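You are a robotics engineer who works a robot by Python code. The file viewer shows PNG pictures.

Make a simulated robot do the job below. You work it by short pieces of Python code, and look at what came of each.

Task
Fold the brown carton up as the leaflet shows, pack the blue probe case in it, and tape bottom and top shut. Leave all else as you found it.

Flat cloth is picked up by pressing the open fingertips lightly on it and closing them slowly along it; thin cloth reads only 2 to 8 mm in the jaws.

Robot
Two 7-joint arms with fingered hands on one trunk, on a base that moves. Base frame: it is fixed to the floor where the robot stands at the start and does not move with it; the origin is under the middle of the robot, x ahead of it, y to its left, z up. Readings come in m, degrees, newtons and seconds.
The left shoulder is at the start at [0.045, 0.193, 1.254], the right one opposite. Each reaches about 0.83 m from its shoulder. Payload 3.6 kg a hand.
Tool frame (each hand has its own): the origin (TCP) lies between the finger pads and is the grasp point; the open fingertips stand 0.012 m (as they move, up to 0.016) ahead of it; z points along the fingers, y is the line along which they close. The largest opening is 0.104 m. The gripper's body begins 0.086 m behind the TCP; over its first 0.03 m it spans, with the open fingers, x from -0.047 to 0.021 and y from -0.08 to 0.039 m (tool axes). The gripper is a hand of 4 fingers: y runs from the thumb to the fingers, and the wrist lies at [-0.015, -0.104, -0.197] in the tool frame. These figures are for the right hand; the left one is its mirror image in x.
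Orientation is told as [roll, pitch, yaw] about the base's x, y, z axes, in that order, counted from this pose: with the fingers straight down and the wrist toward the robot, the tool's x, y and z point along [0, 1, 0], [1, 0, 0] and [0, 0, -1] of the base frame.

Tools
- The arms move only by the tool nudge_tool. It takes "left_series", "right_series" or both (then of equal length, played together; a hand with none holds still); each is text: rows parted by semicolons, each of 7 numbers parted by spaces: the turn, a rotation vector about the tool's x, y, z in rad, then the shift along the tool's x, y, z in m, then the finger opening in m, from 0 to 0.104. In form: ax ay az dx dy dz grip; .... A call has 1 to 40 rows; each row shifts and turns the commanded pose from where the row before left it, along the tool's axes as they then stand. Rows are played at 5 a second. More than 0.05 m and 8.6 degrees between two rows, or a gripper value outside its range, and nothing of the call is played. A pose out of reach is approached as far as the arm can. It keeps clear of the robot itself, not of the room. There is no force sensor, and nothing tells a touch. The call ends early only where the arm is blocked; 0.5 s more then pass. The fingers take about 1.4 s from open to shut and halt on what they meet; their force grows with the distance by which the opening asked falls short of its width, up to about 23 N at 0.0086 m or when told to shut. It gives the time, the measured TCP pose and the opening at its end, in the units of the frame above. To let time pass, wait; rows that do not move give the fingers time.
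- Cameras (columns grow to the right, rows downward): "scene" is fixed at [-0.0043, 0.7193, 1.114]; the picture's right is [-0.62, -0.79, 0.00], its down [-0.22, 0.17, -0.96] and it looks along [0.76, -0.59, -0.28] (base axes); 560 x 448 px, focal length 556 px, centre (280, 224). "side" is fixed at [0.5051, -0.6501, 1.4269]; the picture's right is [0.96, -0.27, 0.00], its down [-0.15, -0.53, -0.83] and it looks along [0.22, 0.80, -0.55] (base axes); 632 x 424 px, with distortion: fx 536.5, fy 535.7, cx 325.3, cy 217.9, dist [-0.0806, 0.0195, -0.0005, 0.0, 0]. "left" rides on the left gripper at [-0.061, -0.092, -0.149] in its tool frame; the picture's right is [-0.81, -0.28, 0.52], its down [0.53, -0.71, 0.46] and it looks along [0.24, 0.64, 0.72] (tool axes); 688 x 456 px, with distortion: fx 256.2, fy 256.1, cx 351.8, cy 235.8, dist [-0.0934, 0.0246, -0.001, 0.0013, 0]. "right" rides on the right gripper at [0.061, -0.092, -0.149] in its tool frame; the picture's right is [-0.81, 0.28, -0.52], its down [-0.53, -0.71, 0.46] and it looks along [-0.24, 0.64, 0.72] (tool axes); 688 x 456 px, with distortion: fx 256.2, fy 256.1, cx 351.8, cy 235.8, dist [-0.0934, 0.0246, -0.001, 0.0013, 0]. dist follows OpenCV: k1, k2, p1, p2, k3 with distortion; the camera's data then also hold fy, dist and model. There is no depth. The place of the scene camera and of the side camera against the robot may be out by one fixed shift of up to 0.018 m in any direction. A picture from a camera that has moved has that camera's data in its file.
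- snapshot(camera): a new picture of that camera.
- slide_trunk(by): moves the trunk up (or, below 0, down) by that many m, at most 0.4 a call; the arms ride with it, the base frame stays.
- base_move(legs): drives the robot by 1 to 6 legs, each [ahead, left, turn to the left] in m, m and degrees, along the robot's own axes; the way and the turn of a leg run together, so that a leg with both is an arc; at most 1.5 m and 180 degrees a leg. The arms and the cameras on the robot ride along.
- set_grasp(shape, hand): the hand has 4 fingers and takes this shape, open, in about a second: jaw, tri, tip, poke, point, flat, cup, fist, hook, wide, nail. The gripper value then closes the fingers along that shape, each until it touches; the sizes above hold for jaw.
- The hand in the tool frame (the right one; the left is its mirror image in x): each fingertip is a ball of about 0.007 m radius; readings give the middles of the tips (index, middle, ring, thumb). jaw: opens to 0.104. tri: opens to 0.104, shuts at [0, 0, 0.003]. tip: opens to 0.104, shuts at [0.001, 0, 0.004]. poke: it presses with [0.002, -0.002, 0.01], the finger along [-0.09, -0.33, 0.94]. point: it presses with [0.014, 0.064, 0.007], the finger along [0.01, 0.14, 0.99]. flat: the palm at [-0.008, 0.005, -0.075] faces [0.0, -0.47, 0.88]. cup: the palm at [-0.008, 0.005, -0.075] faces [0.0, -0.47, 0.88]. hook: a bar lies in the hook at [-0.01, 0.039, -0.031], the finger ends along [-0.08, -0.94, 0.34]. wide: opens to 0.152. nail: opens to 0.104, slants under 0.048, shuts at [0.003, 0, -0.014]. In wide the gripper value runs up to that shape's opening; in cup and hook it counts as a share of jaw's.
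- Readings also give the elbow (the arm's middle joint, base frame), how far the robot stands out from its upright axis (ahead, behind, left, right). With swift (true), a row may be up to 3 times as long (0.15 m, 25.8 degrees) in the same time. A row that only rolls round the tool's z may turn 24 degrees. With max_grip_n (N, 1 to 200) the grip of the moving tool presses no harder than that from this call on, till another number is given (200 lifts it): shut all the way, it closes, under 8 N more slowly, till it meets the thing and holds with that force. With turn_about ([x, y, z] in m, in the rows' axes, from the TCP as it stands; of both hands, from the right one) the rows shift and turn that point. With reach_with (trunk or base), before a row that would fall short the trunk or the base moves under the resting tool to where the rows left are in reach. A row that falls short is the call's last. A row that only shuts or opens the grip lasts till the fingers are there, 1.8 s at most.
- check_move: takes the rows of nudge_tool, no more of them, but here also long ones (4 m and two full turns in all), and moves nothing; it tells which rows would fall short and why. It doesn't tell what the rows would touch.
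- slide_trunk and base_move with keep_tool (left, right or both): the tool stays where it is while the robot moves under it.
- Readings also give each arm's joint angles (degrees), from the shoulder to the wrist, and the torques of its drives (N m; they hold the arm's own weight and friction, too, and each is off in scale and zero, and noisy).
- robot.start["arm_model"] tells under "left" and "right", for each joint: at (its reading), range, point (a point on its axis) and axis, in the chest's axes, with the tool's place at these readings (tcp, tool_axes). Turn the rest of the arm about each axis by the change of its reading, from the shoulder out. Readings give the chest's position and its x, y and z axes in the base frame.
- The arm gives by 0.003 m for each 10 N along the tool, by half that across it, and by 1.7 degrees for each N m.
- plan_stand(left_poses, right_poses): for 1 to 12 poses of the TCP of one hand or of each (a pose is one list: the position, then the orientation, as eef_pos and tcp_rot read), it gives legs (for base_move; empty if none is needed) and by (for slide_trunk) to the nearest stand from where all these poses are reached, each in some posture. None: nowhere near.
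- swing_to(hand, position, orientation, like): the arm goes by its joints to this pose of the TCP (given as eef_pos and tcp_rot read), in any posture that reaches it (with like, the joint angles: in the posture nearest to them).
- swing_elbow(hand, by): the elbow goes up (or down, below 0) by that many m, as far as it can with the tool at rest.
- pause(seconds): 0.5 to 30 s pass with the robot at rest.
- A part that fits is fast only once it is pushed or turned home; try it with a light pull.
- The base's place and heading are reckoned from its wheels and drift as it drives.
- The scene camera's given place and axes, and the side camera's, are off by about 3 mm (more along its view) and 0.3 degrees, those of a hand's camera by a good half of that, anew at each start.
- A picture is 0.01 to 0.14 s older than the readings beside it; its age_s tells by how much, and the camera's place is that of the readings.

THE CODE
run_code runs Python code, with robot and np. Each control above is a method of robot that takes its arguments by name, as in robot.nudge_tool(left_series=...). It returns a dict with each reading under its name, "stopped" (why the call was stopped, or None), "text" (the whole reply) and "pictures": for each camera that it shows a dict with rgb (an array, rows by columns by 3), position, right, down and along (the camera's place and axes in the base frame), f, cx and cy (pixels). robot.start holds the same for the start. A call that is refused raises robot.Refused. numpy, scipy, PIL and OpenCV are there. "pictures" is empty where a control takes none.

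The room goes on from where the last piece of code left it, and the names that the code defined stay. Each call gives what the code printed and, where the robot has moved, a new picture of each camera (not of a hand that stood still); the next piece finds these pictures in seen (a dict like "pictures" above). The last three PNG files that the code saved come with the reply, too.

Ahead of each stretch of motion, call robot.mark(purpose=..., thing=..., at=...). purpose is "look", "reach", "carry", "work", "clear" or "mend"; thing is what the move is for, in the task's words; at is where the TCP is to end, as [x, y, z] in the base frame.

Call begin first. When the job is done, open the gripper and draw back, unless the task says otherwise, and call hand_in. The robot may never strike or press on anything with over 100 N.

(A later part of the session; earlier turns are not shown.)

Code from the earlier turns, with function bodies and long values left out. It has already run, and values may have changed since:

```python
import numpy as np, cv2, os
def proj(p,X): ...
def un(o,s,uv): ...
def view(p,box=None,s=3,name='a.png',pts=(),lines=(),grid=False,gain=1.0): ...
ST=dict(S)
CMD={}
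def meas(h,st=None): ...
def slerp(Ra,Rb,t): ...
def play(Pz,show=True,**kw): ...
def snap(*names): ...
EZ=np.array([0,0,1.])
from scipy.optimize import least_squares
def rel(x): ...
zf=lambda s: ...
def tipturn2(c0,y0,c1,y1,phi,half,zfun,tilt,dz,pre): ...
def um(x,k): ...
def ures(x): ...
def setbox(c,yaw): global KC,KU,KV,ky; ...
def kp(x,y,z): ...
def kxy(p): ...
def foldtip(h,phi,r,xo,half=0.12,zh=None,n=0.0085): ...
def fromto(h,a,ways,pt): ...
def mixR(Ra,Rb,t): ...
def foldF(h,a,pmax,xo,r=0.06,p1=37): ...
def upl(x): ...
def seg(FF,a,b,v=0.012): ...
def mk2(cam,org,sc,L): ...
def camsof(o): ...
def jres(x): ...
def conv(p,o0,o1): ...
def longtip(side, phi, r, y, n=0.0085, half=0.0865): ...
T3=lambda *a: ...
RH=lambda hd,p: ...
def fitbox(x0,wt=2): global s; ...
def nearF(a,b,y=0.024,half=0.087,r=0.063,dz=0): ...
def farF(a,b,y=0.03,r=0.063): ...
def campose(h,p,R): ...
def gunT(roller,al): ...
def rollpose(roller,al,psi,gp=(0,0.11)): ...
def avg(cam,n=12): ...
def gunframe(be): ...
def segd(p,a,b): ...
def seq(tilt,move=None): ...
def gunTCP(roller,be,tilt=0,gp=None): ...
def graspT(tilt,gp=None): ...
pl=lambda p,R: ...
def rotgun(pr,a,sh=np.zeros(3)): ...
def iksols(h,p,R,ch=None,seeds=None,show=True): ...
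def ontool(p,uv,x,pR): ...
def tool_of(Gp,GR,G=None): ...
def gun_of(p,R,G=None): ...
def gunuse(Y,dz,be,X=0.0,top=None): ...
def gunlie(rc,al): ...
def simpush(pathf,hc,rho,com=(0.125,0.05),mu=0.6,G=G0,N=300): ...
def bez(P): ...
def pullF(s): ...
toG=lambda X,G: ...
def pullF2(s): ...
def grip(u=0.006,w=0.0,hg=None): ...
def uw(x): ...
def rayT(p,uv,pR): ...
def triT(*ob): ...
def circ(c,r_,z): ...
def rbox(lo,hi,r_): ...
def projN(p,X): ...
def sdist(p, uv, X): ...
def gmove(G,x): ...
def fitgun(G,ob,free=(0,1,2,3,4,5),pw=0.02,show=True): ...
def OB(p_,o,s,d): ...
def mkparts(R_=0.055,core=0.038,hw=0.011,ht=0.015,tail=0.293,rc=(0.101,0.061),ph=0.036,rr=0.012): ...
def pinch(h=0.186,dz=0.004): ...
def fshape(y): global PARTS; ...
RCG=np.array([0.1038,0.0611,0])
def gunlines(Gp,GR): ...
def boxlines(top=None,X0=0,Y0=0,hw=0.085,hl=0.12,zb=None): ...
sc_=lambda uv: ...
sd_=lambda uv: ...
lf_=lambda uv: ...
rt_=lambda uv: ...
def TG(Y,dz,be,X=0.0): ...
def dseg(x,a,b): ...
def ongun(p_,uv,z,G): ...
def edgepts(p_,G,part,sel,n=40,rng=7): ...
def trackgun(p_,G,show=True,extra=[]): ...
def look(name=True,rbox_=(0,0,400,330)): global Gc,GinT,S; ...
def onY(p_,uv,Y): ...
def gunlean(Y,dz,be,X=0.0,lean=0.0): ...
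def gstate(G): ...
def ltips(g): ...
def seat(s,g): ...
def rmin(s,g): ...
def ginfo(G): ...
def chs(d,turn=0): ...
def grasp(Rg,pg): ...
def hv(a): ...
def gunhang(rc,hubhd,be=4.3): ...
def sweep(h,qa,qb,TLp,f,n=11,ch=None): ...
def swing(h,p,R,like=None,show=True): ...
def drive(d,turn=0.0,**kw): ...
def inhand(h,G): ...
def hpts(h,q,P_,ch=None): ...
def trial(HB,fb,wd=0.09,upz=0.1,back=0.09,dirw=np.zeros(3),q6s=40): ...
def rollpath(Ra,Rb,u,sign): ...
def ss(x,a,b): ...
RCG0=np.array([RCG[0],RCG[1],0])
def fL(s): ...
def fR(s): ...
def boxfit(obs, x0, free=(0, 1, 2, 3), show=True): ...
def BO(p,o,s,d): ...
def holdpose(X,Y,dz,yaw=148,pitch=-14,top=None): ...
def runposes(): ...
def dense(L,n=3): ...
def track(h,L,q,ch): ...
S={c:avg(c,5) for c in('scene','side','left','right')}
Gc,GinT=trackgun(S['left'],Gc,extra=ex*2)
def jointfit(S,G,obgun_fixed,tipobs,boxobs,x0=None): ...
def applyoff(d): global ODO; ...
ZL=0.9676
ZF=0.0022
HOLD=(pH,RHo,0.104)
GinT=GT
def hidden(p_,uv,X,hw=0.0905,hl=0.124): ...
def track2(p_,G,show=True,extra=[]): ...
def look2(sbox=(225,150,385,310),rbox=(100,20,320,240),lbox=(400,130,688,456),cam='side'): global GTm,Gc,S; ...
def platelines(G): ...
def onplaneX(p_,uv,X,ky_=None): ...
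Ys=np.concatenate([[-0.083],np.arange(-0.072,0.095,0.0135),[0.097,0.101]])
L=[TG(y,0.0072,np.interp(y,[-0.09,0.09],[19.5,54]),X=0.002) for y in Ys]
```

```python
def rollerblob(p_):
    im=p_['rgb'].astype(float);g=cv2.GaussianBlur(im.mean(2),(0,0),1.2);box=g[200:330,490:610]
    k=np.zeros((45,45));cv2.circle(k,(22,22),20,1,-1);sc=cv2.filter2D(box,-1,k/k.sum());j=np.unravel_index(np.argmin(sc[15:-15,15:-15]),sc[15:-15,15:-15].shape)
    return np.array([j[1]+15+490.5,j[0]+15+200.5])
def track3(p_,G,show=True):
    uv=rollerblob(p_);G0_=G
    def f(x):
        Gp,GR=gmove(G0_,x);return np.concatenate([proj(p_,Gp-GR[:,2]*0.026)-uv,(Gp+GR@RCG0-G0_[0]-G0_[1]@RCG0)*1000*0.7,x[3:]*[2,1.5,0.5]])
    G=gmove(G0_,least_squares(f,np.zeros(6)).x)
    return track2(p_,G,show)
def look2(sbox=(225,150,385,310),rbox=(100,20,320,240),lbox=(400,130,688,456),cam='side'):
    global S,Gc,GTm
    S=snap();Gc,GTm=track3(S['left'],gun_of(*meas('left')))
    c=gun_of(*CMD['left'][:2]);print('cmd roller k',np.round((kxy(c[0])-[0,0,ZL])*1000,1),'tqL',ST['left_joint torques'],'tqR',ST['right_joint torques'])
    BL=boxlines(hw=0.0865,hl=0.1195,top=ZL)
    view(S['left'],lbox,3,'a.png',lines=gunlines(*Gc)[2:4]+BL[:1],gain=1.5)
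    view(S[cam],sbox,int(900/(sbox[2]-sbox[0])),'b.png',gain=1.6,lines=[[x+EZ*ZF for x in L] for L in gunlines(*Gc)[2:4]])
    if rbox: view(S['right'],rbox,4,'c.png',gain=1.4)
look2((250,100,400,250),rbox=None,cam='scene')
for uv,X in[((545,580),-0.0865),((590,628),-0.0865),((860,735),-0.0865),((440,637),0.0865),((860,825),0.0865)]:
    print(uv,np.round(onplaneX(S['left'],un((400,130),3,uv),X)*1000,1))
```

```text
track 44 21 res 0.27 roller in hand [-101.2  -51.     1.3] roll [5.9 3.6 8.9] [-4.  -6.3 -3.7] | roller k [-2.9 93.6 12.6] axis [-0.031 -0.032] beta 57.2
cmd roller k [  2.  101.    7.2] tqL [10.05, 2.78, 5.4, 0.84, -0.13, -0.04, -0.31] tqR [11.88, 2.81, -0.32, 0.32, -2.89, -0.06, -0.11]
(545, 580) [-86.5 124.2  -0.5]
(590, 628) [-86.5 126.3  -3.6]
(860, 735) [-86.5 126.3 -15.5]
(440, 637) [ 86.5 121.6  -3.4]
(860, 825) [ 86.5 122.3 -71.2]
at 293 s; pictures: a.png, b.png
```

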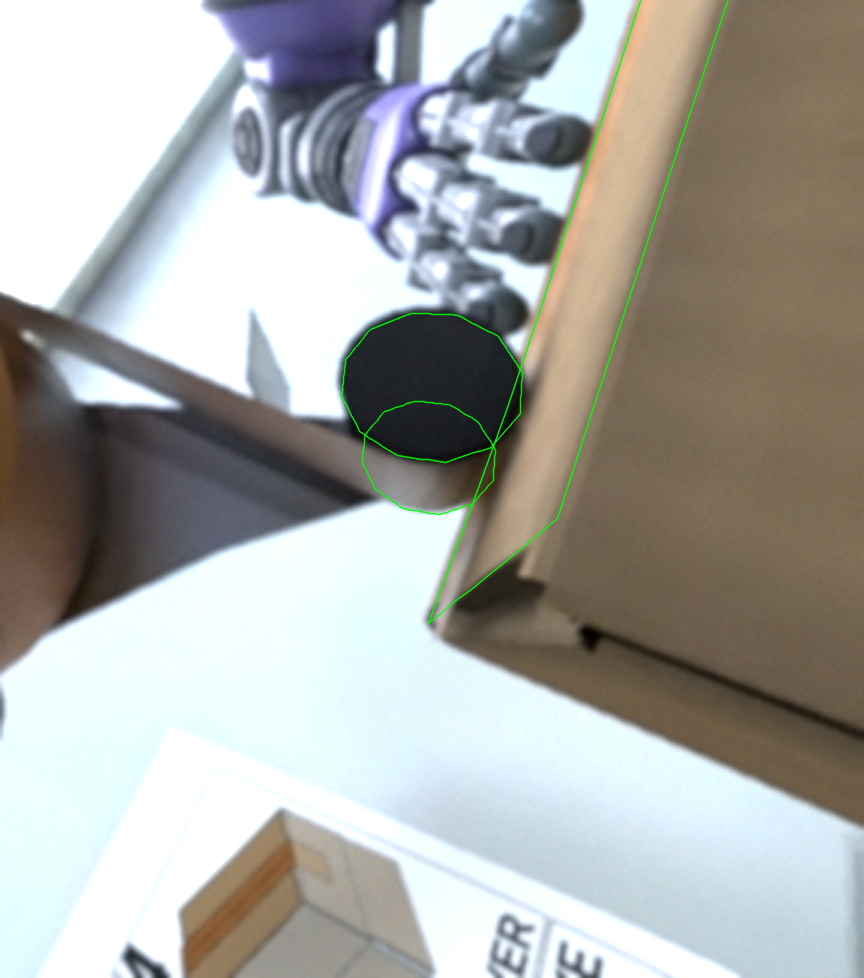

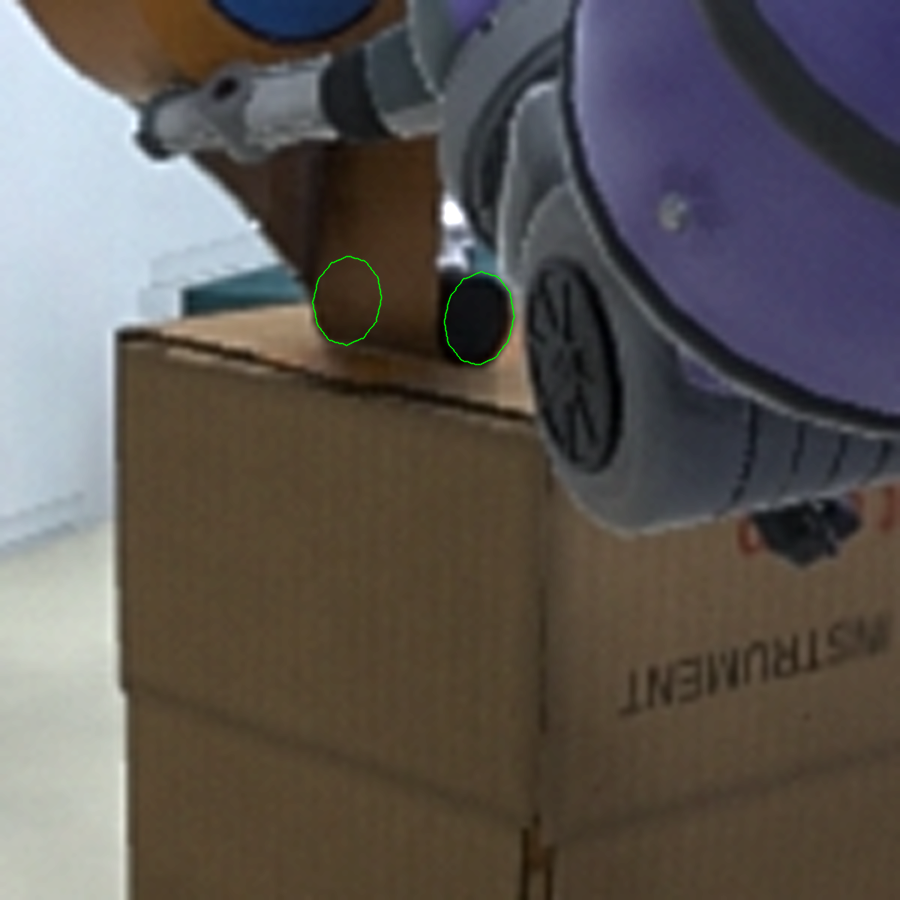

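```python
L=[TG(y,dz,54,X=0.003) for y,dz in[(0.107,0.0072),(0.116,0.0075),(0.124,0.008),(0.131,0.009),(0.138,0.0095),(0.144,0.008),(0.147,0.004),(0.147,0.0)]]
robot.mark(purpose='work',thing='bottom of the carton',at=[float(x) for x in L[-1][0]])
r=play({'left':L})
look2((240,100,390,250),rbox=None,cam='scene')
```

```text
t 295.6
left [0.6212 0.2552 1.0707] [ 86.9 -52.4 -80.8] err mm [-0.4 -0.1 -1.2] deg [-0.1  0.2  0.3] gap 0.1006 q [95.3, 55.3, -119.8, 97.7, -108.3, -65.8, 138.4]
right [0.7584 0.0271 0.926 ] [ -0.6 -15.8 145.4] err mm [-1.4  2.5  7. ] deg [1.5 1.1 0.2] gap 0.0 q [86.4, 31.0, -75.7, 47.1, -53.1, 86.9, 77.3]
track 50 24 res 0.18 roller in hand [-99.4 -53.4  -0. ] roll [6.6 3.3 7.7] [-3.6 -6.3 -2.5] | roller k [ -3.3 145.3   0.3] axis [-0.026 -0.047] beta 55.3
cmd roller k [  3. 147.   0.] tqL [13.6, 1.18, 8.62, 1.36, 0.02, -1.69, 0.03] tqR [11.9, 2.14, -0.15, -0.25, -3.02, -0.22, -0.08]
at 296 s; pictures: scene, right, left, side, a.png, b.png
```

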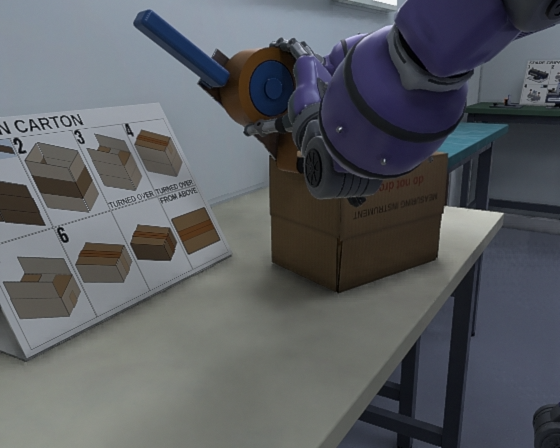

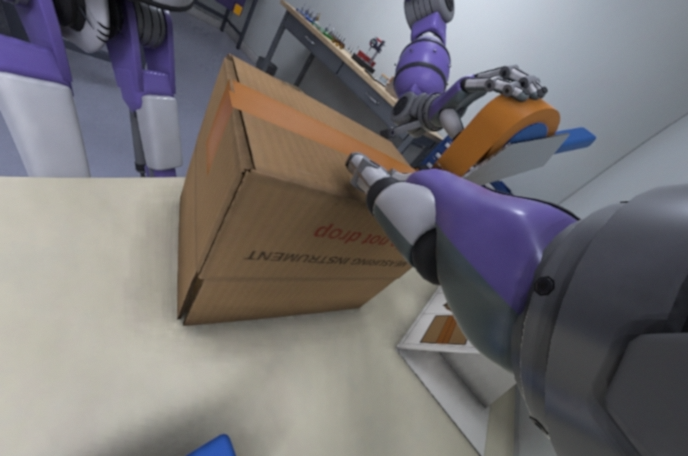

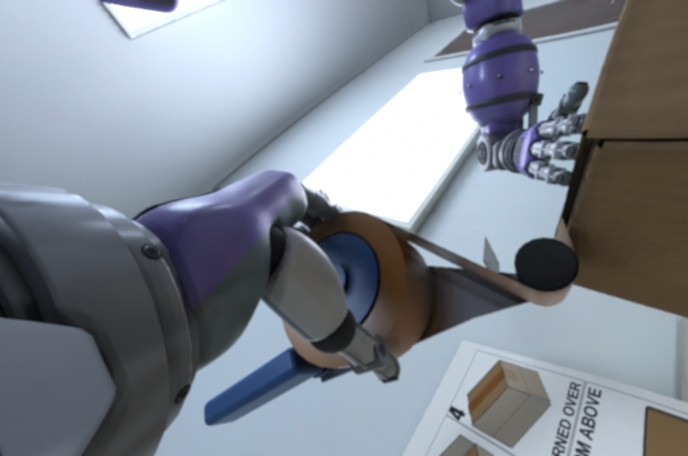

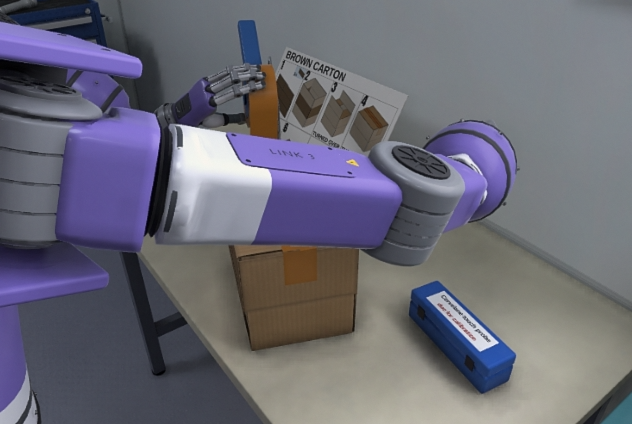

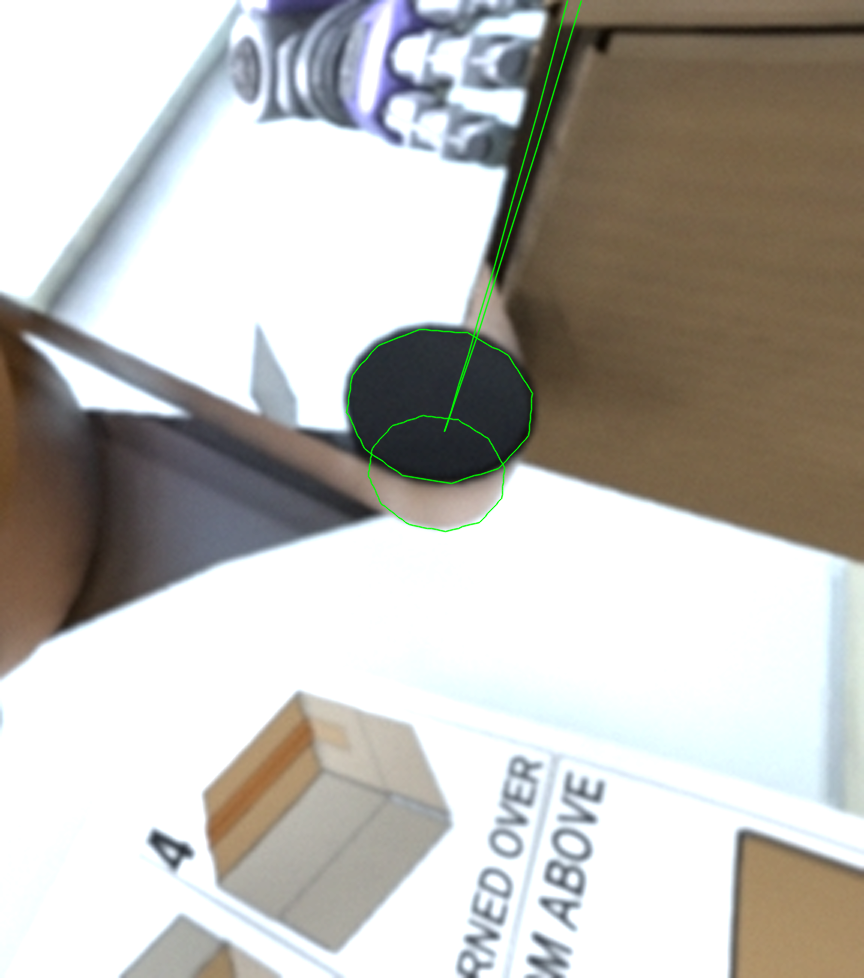

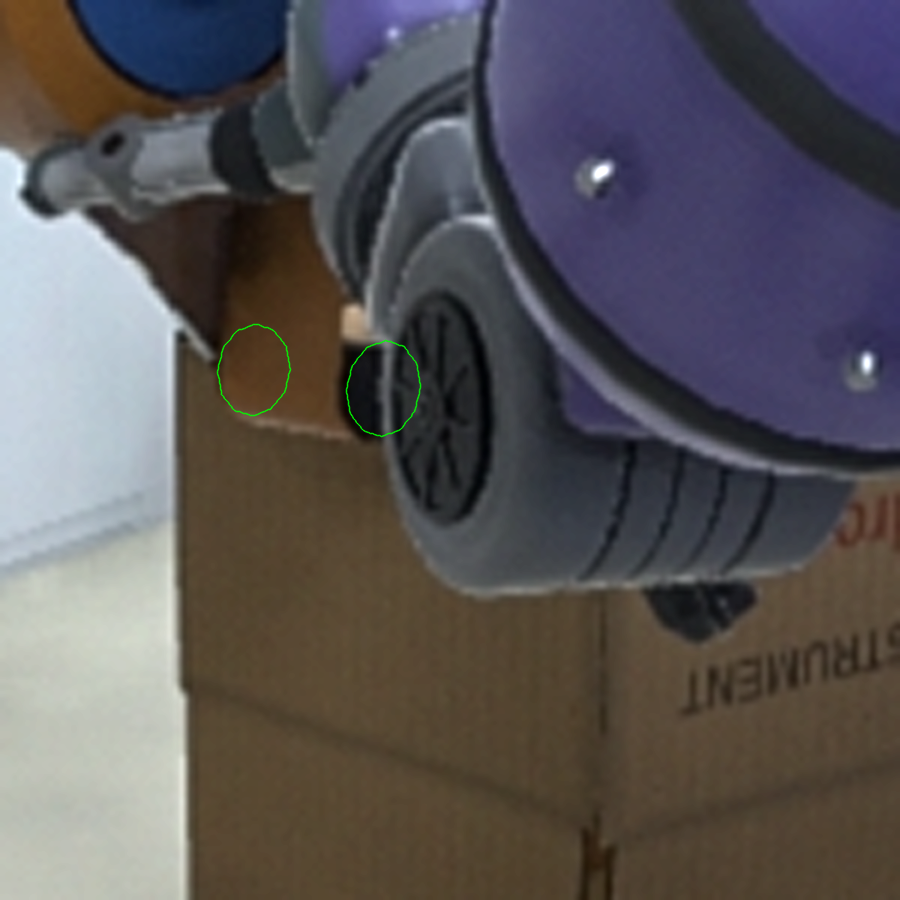

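```python
GT_old=GinT;GinT=GTm
def blend(a,b,s): return (a[0]*(1-s)+b[0]*s,slerp(a[1],b[1],s),a[2])
way=[(0.145,-0.004),(0.143,-0.009),(0.138,-0.012),(0.132,-0.013),(0.127,-0.015),(0.1255,-0.020),(0.125,-0.028),(0.125,-0.037),(0.125,-0.046),(0.125,-0.055),(0.125,-0.063),(0.125,-0.068)]
L=[]
for i,(y,dz) in enumerate(way):
    new=TG(y,dz,55.3,X=-0.003+0.003*min(1,(i+1)/3));R=slerp(CMD['left'][1],new[1],min(1,(i+1)/3))
    L.append((new[0]+new[1]@GinT[0]-R@GinT[0],R,0.0))
robot.mark(purpose='work',thing='bottom of the carton',at=[float(x) for x in L[-1][0]])
r=play({'left':L})
look2((220,130,370,280),rbox=None,cam='scene')
```

```text
t 298.5
left [0.6166 0.2372 1.0023] [ 91.5 -51.5 -82.5] err mm [-2.3  2.3  0.1] deg [1.3 0.  0.5] gap 0.101 q [83.5, 47.5, -118.5, 87.4, -109.6, -75.3, 132.8]
right [0.7589 0.0255 0.9254] [ -0.7 -15.9 145.8] err mm [-0.9  0.9  6.4] deg [1.6 1.2 0.5] gap 0.0 q [86.4, 31.0, -75.6, 46.8, -53.1, 87.3, 76.7]
track 42 18 res 0.31 roller in hand [-97.  -57.    4.9] roll [ 7.5  2.7 10.2] [-2.5 -4.3 -0.9] | roller k [  2.5 134.5 -70.2] axis [0.046 0.004] beta 52.3
cmd roller k [ -0. 125. -68.] tqL [12.69, -0.42, 6.84, 4.39, -0.84, -1.44, 0.72] tqR [12.49, 1.09, 0.56, 0.55, -2.16, -0.91, 0.06]
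at 299 s; pictures: scene, left, side, a.png, b.png
```

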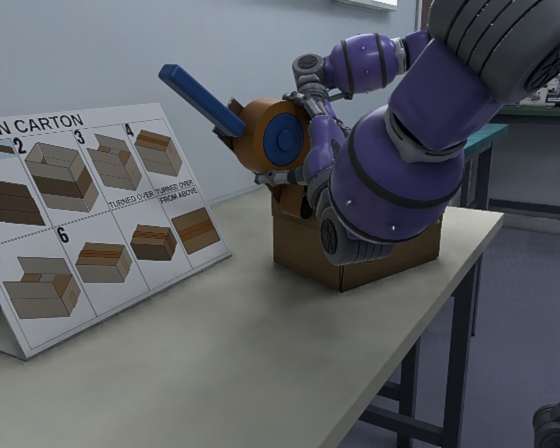

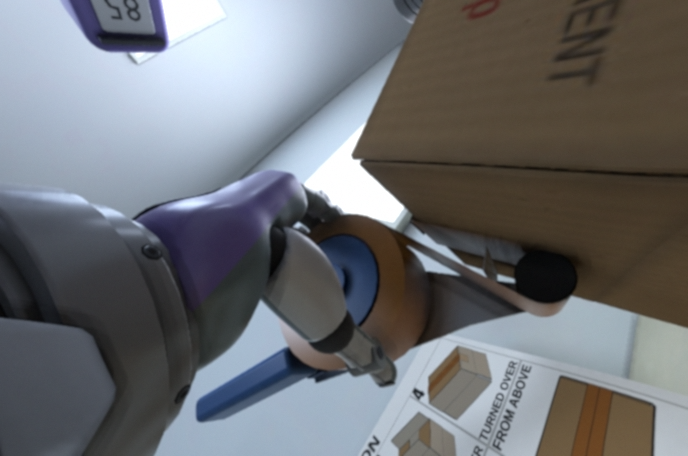

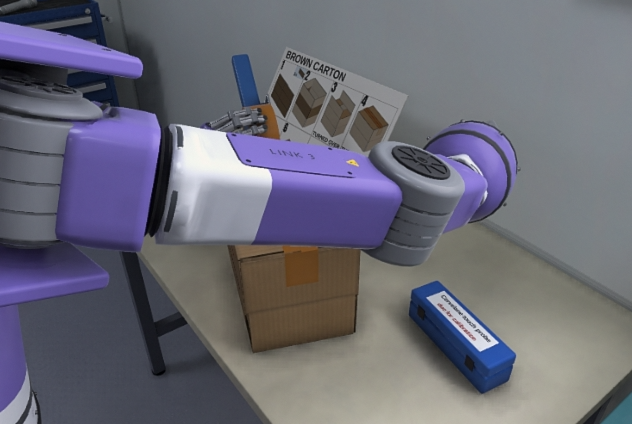

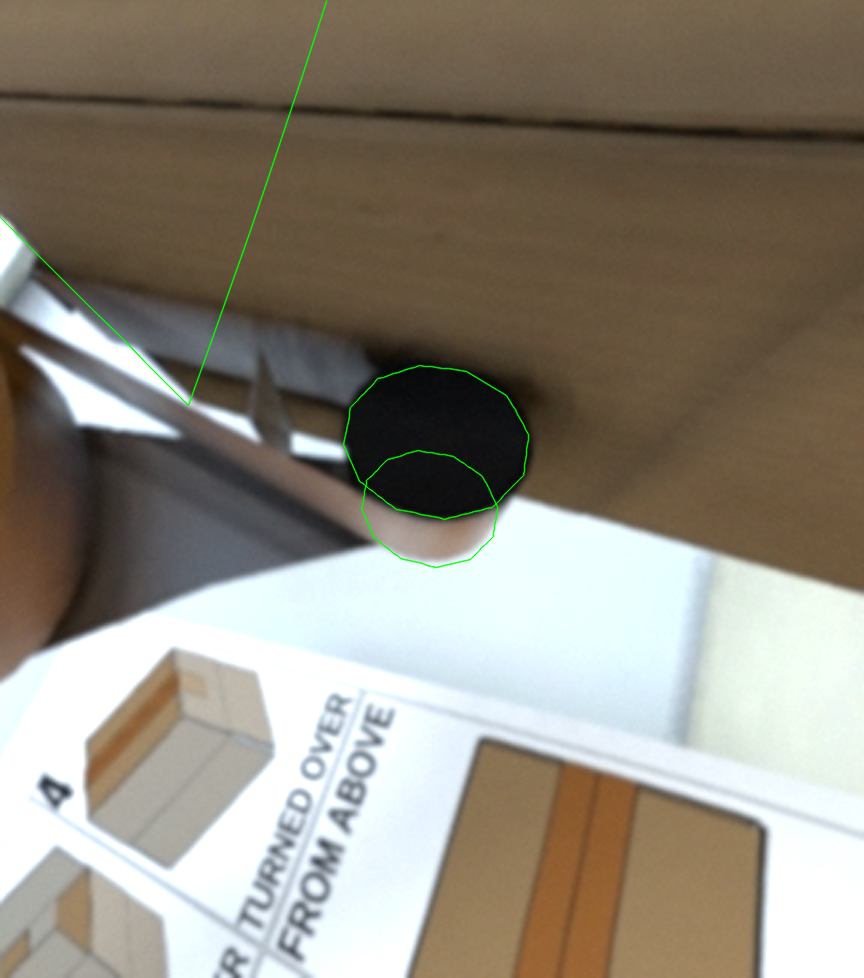

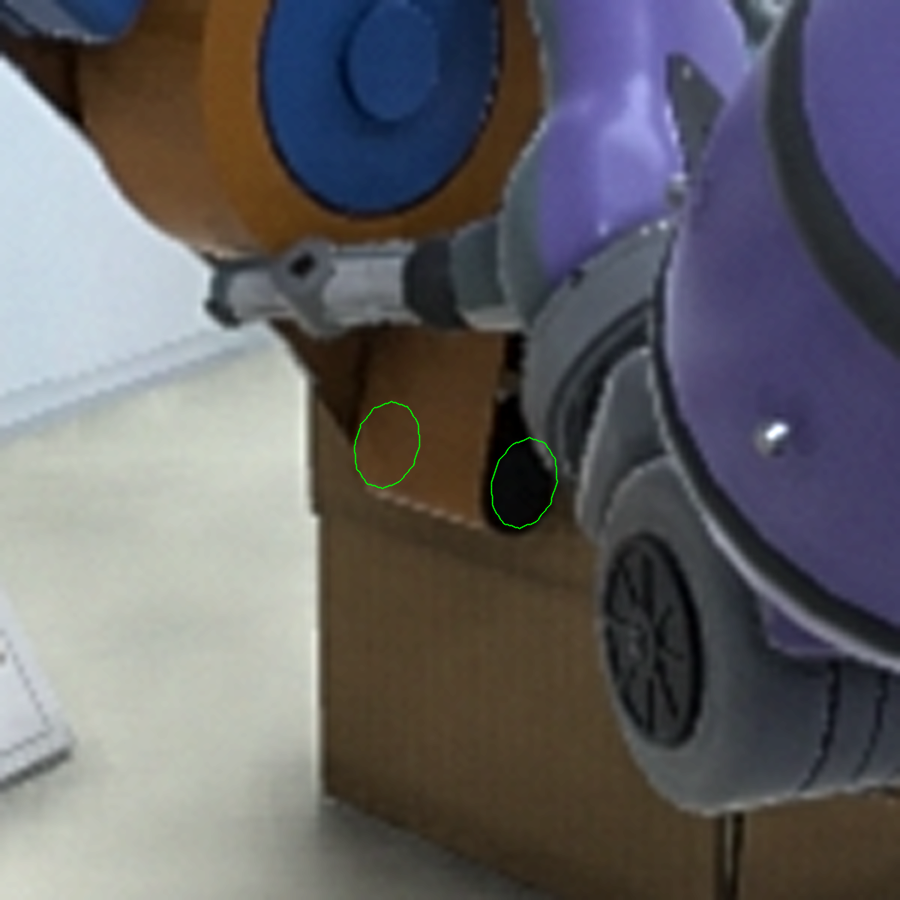

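```python
L=[TG(0.1255,-0.068,b) for b in(53,50,47,44.5,42.5,41)]
robot.mark(purpose='work',thing='bottom of the carton',at=[float(x) for x in L[-1][0]])
r=play({'left':L})
look2((220,130,370,280),rbox=None,cam='scene')
view(S['left'],(400,190,600,330),5,'c.png',gain=1.8)
```

```text
t 300.2
left [0.6178 0.2116 1.0105] [ 93.4 -38.  -83.5] err mm [-1.6  3.   0. ] deg [ 0.6 -0.1  0.8] gap 0.101 q [87.7, 49.0, -121.1, 93.3, -112.8, -68.4, 120.5]
right [0.7586 0.0255 0.9247] [ -0.8 -16.  146. ] err mm [-1.2  0.9  5.7] deg [1.8 1.2 0.7] gap 0.0 q [86.2, 30.8, -75.6, 46.2, -53.0, 87.6, 76.1]
track 40 17 res 0.31 roller in hand [-98.8 -56.3   1.6] roll [ 7.4 -0.   9.3] [-2.6 -5.6 -2.7] | roller k [  0.3 132.6 -69.4] axis [ 0.034 -0.001] beta 40.6
cmd roller k [ -0.  125.5 -68. ] tqL [11.53, -2.56, 6.81, 5.49, -1.39, -1.19, 0.56] tqR [12.53, -0.18, 0.82, 0.48, -1.84, -1.57, 0.27]
at 300 s; pictures: scene, left, side, a.png, b.png, c.png
```

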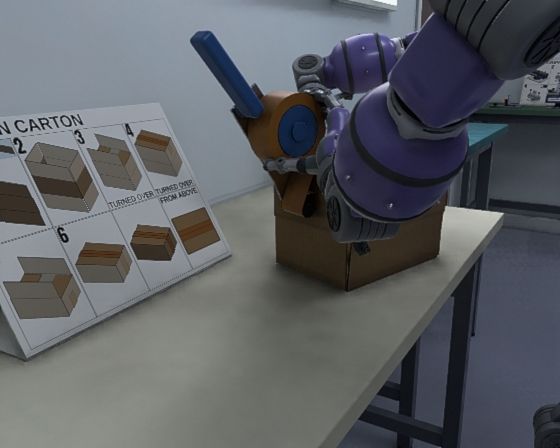

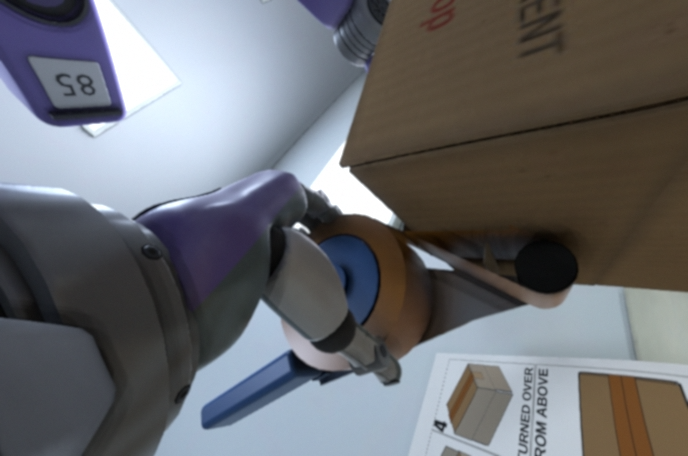

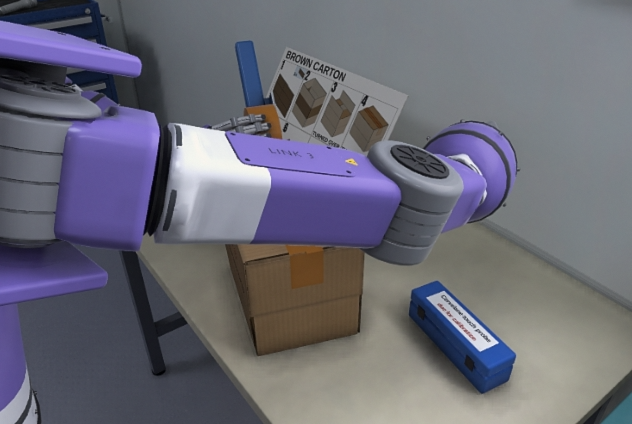

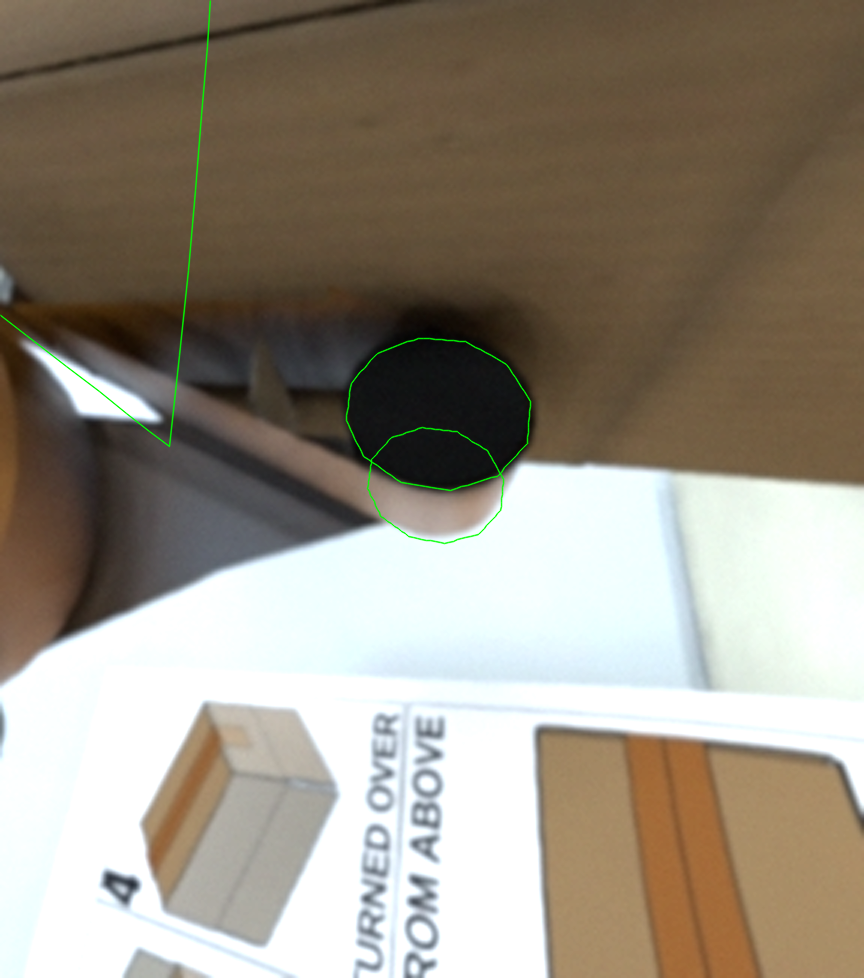

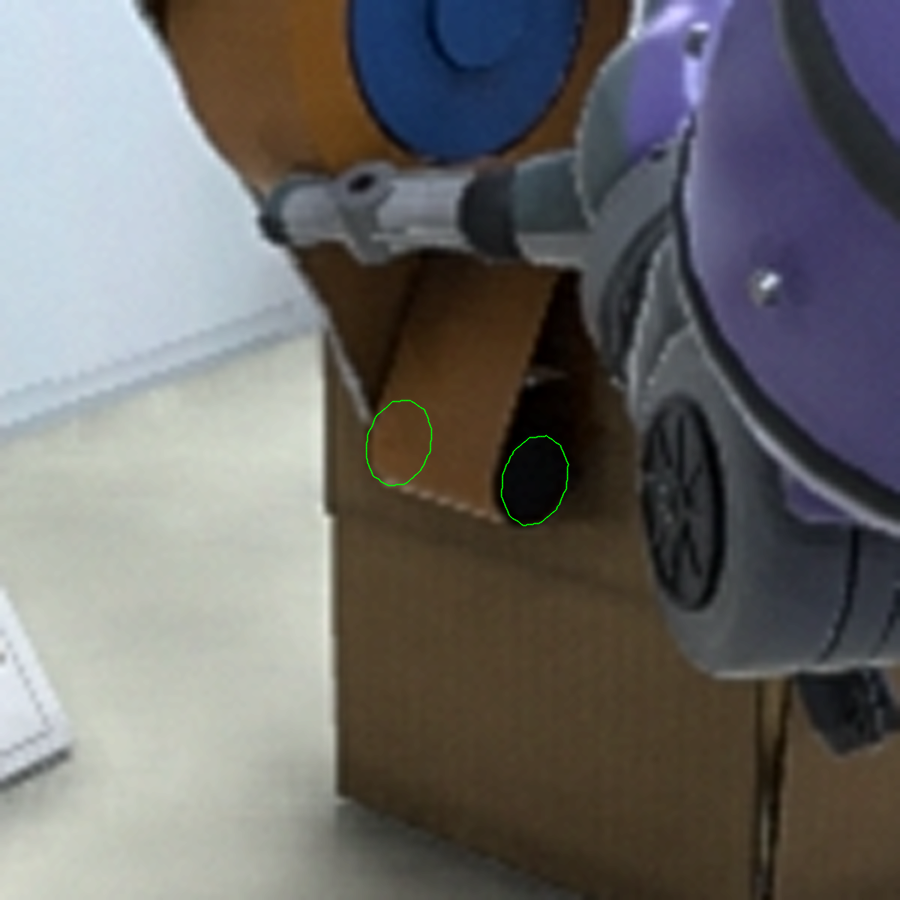

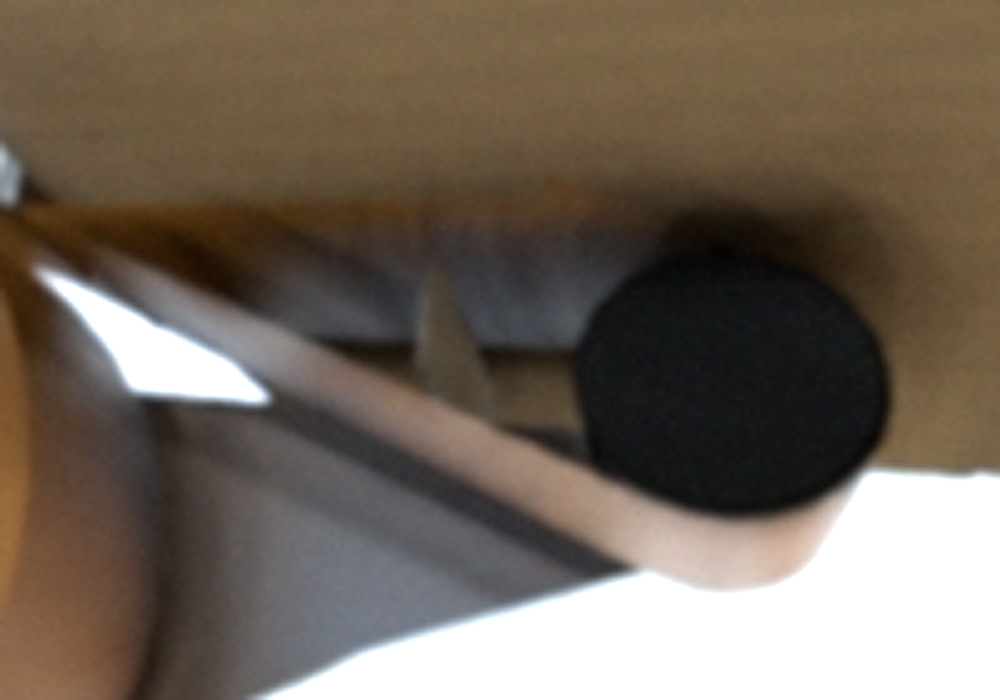

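```python
PL=avg('left',10);A=avg('side',6);B=avg('scene',6)
for uv,X in[((0,77),-0.0865),((400,0),-0.0865),((520,462),0.0865),((860,487),0.0865)]:
    print(uv,np.round(onplaneX(PL,un((400,130),3,uv),X)*1000,1))
print(np.round(onplaneX(PL,np.array([341,165.]),-0.0865)*1000,1))
Gp,GR=Gc
for nm,v in dict(roller=(0,0,0),blade_near=(0.0114,0.025,-0.026),blade_far=(0.0114,0.025,0.026),pl1=(0.0429,0.0484,0.028),pl2=(0.0738,0.0745,0.028),roll=(*RCG[:2],0)).items():
    print(nm,np.round((kxy(Gp+GR@np.array(v))-[0,0,ZL])*1000,1))
view(PL,(300,130,600,330),4,'a.png',gain=1.8,lines=gunlines(*Gc)[-1:]+platelines(Gc))
view(avg('right',6),(330,60,620,260),4,'b.png',gain=1.4)
view(A,(215,230,380,370),6,'c.png',gain=1.4,lines=[[x+EZ*ZF for x in L] for L in boxlines(hw=0.0865,hl=0.1195,top=ZL)])
```

```text
4.474330458843504
0.6642900061948154
0.6638818099056673
(0, 77) [-86.5 106.4 -23.8]
(400, 0) [-86.5 106.6 -67.2]
(520, 462) [ 86.5 115.7 -88. ]
(860, 487) [  86.5  115.  -143.3]
[-86.5 104.7   6.5]
roller [  0.3 132.6 -69.4]
blade_near [-25.3 120.2 -44.5]
blade_far [ 26.7 122.  -44.5]
pl1 [ 28.6 124.8  -5.4]
pl2 [ 28.6 125.1  35.1]
roll [ -0.4 153.8  49.1]
4.825282384534011
at 300 s; pictures: a.png, b.png, c.png
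```

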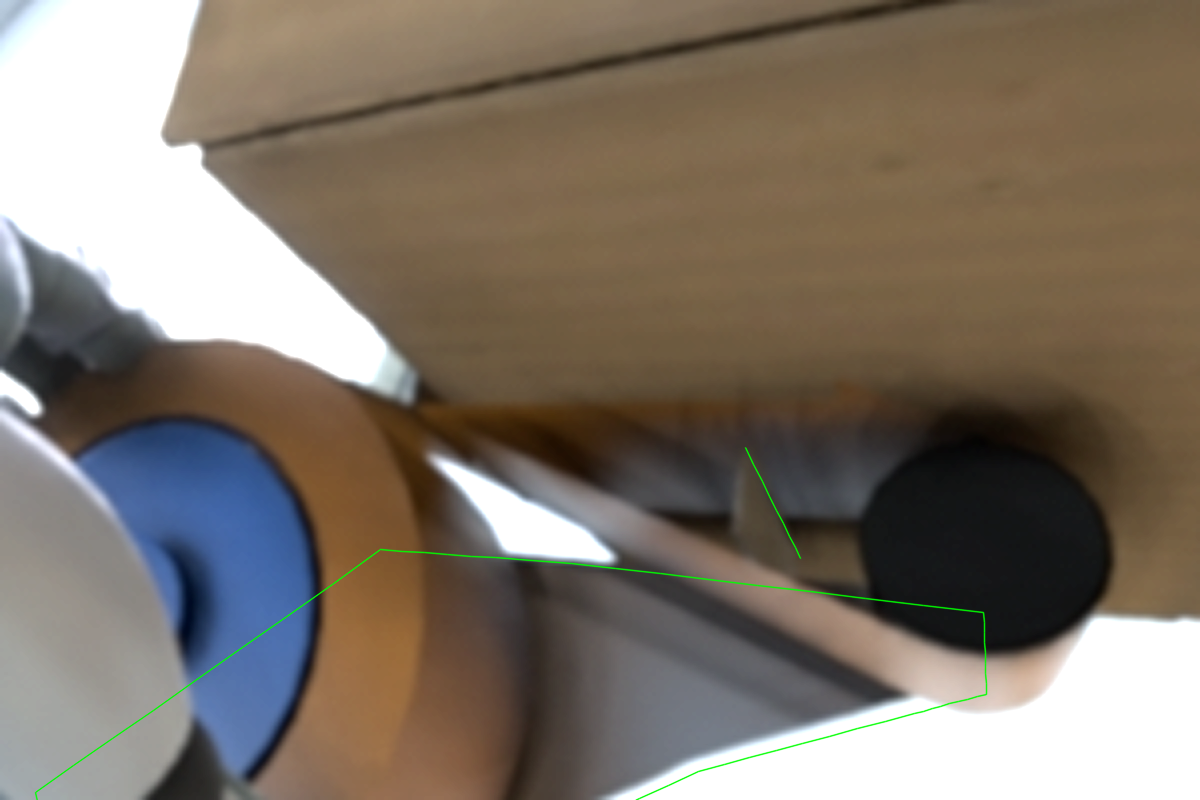

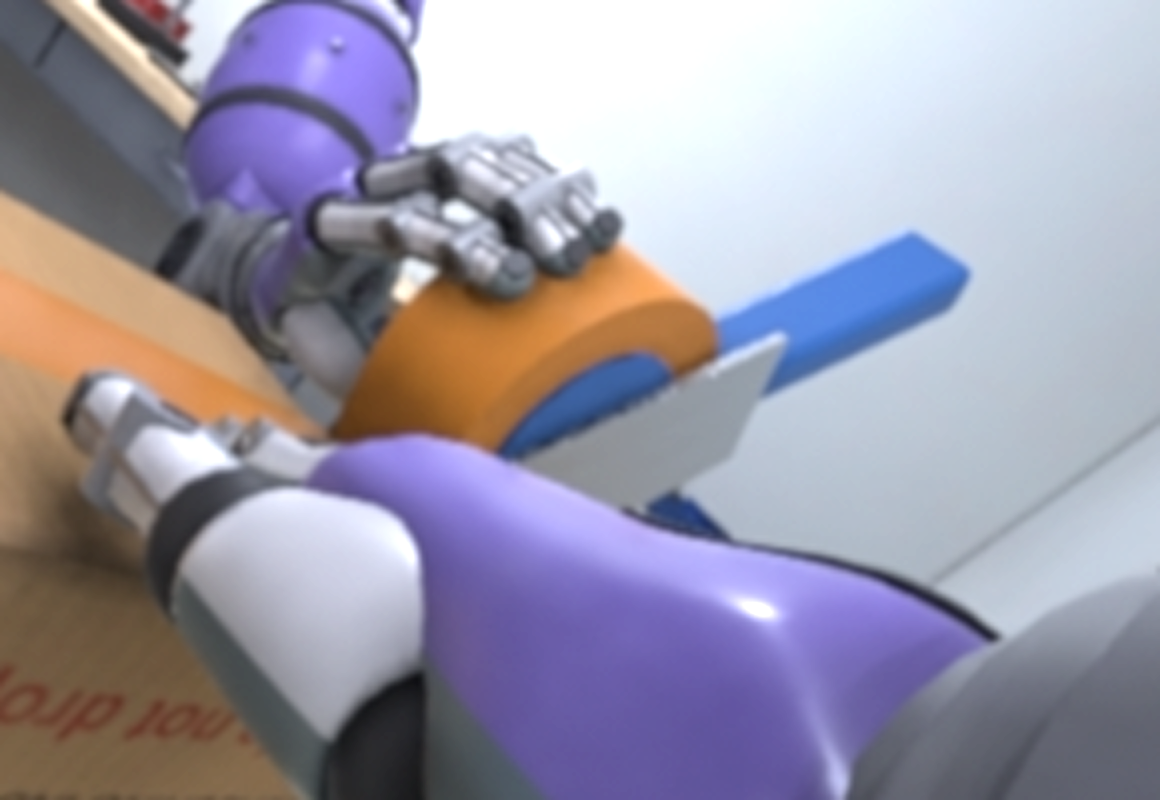

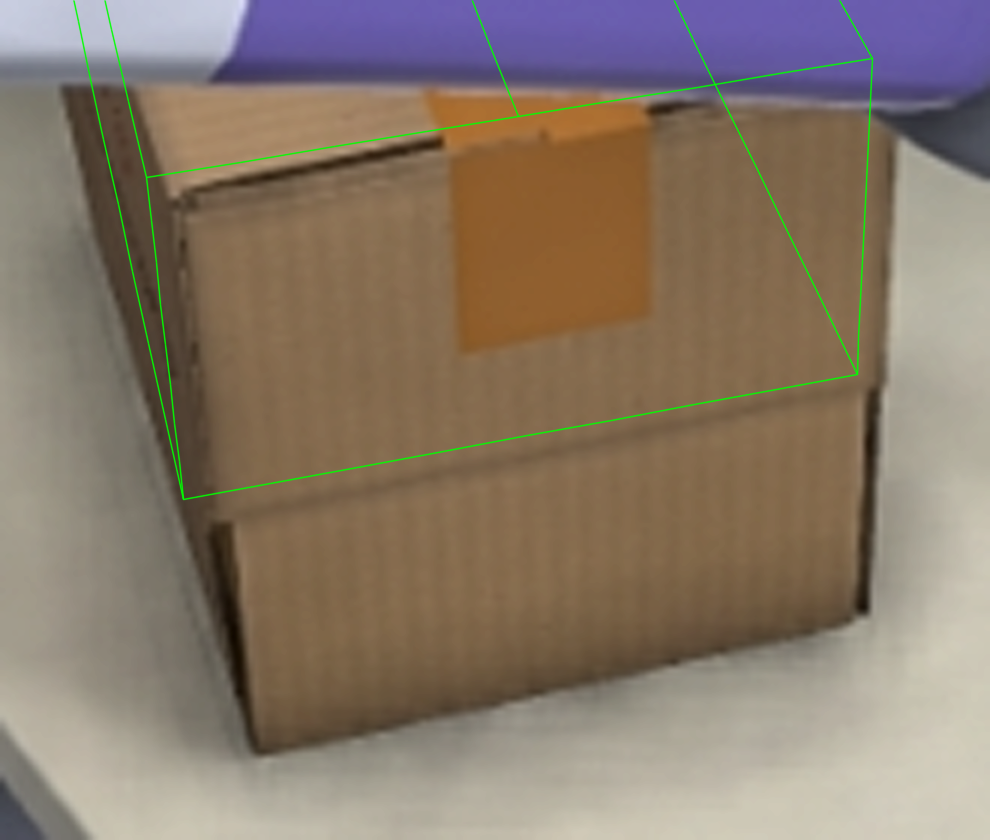

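```python
L=[TG(y,dz,b,X=0.002) for y,dz,b in[(0.1245,-0.065,40.5),(0.123,-0.062,40),(0.1215,-0.059,40),(0.120,-0.056,40),(0.119,-0.053,40),(0.119,-0.051,40)]]
H2=(HOLD[0]-EZ*0.003,HOLD[1],0.104)
robot.mark(purpose='work',thing='bottom of the carton',at=[float(x) for x in L[-1][0]])
r=play({'left':L,'right':[H2]*len(L)})
look2((220,130,370,280),rbox=None,cam='scene')
view(avg('left',6),(380,170,600,330),5,'c.png',gain=1.8)
```

```text
t 301.9
left [0.621  0.2032 1.0259] [ 93.  -36.  -83.2] err mm [-0.5  3.  -1.9] deg [1.5 0.4 0.9] gap 0.101 q [89.5, 50.5, -120.4, 97.5, -112.0, -64.5, 117.3]
right [0.7589 0.0246 0.9227] [ -1.1 -16.4 146.3] err mm [-0.9  0.   6.7] deg [2.2 1.4 0.9] gap 0.0 q [86.0, 30.5, -75.5, 45.3, -52.8, 88.1, 75.2]
track 41 17 res 0.35 roller in hand [-96.7 -58.7   2.4] roll [7.8 0.8 8.9] [-2.5 -5.  -0.9] | roller k [  2.6 131.3 -54.2] axis [ 0.043 -0.002] beta 36.9
cmd roller k [  2. 119. -51.] tqL [13.54, -2.14, 8.86, 5.78, -0.95, -2.21, 0.7] tqR [11.6, -0.96, 0.19, 0.81, -2.5, -2.11, 0.33]
8.199599116959664
at 302 s; pictures: scene, left, side, a.png, b.png, c.png
```

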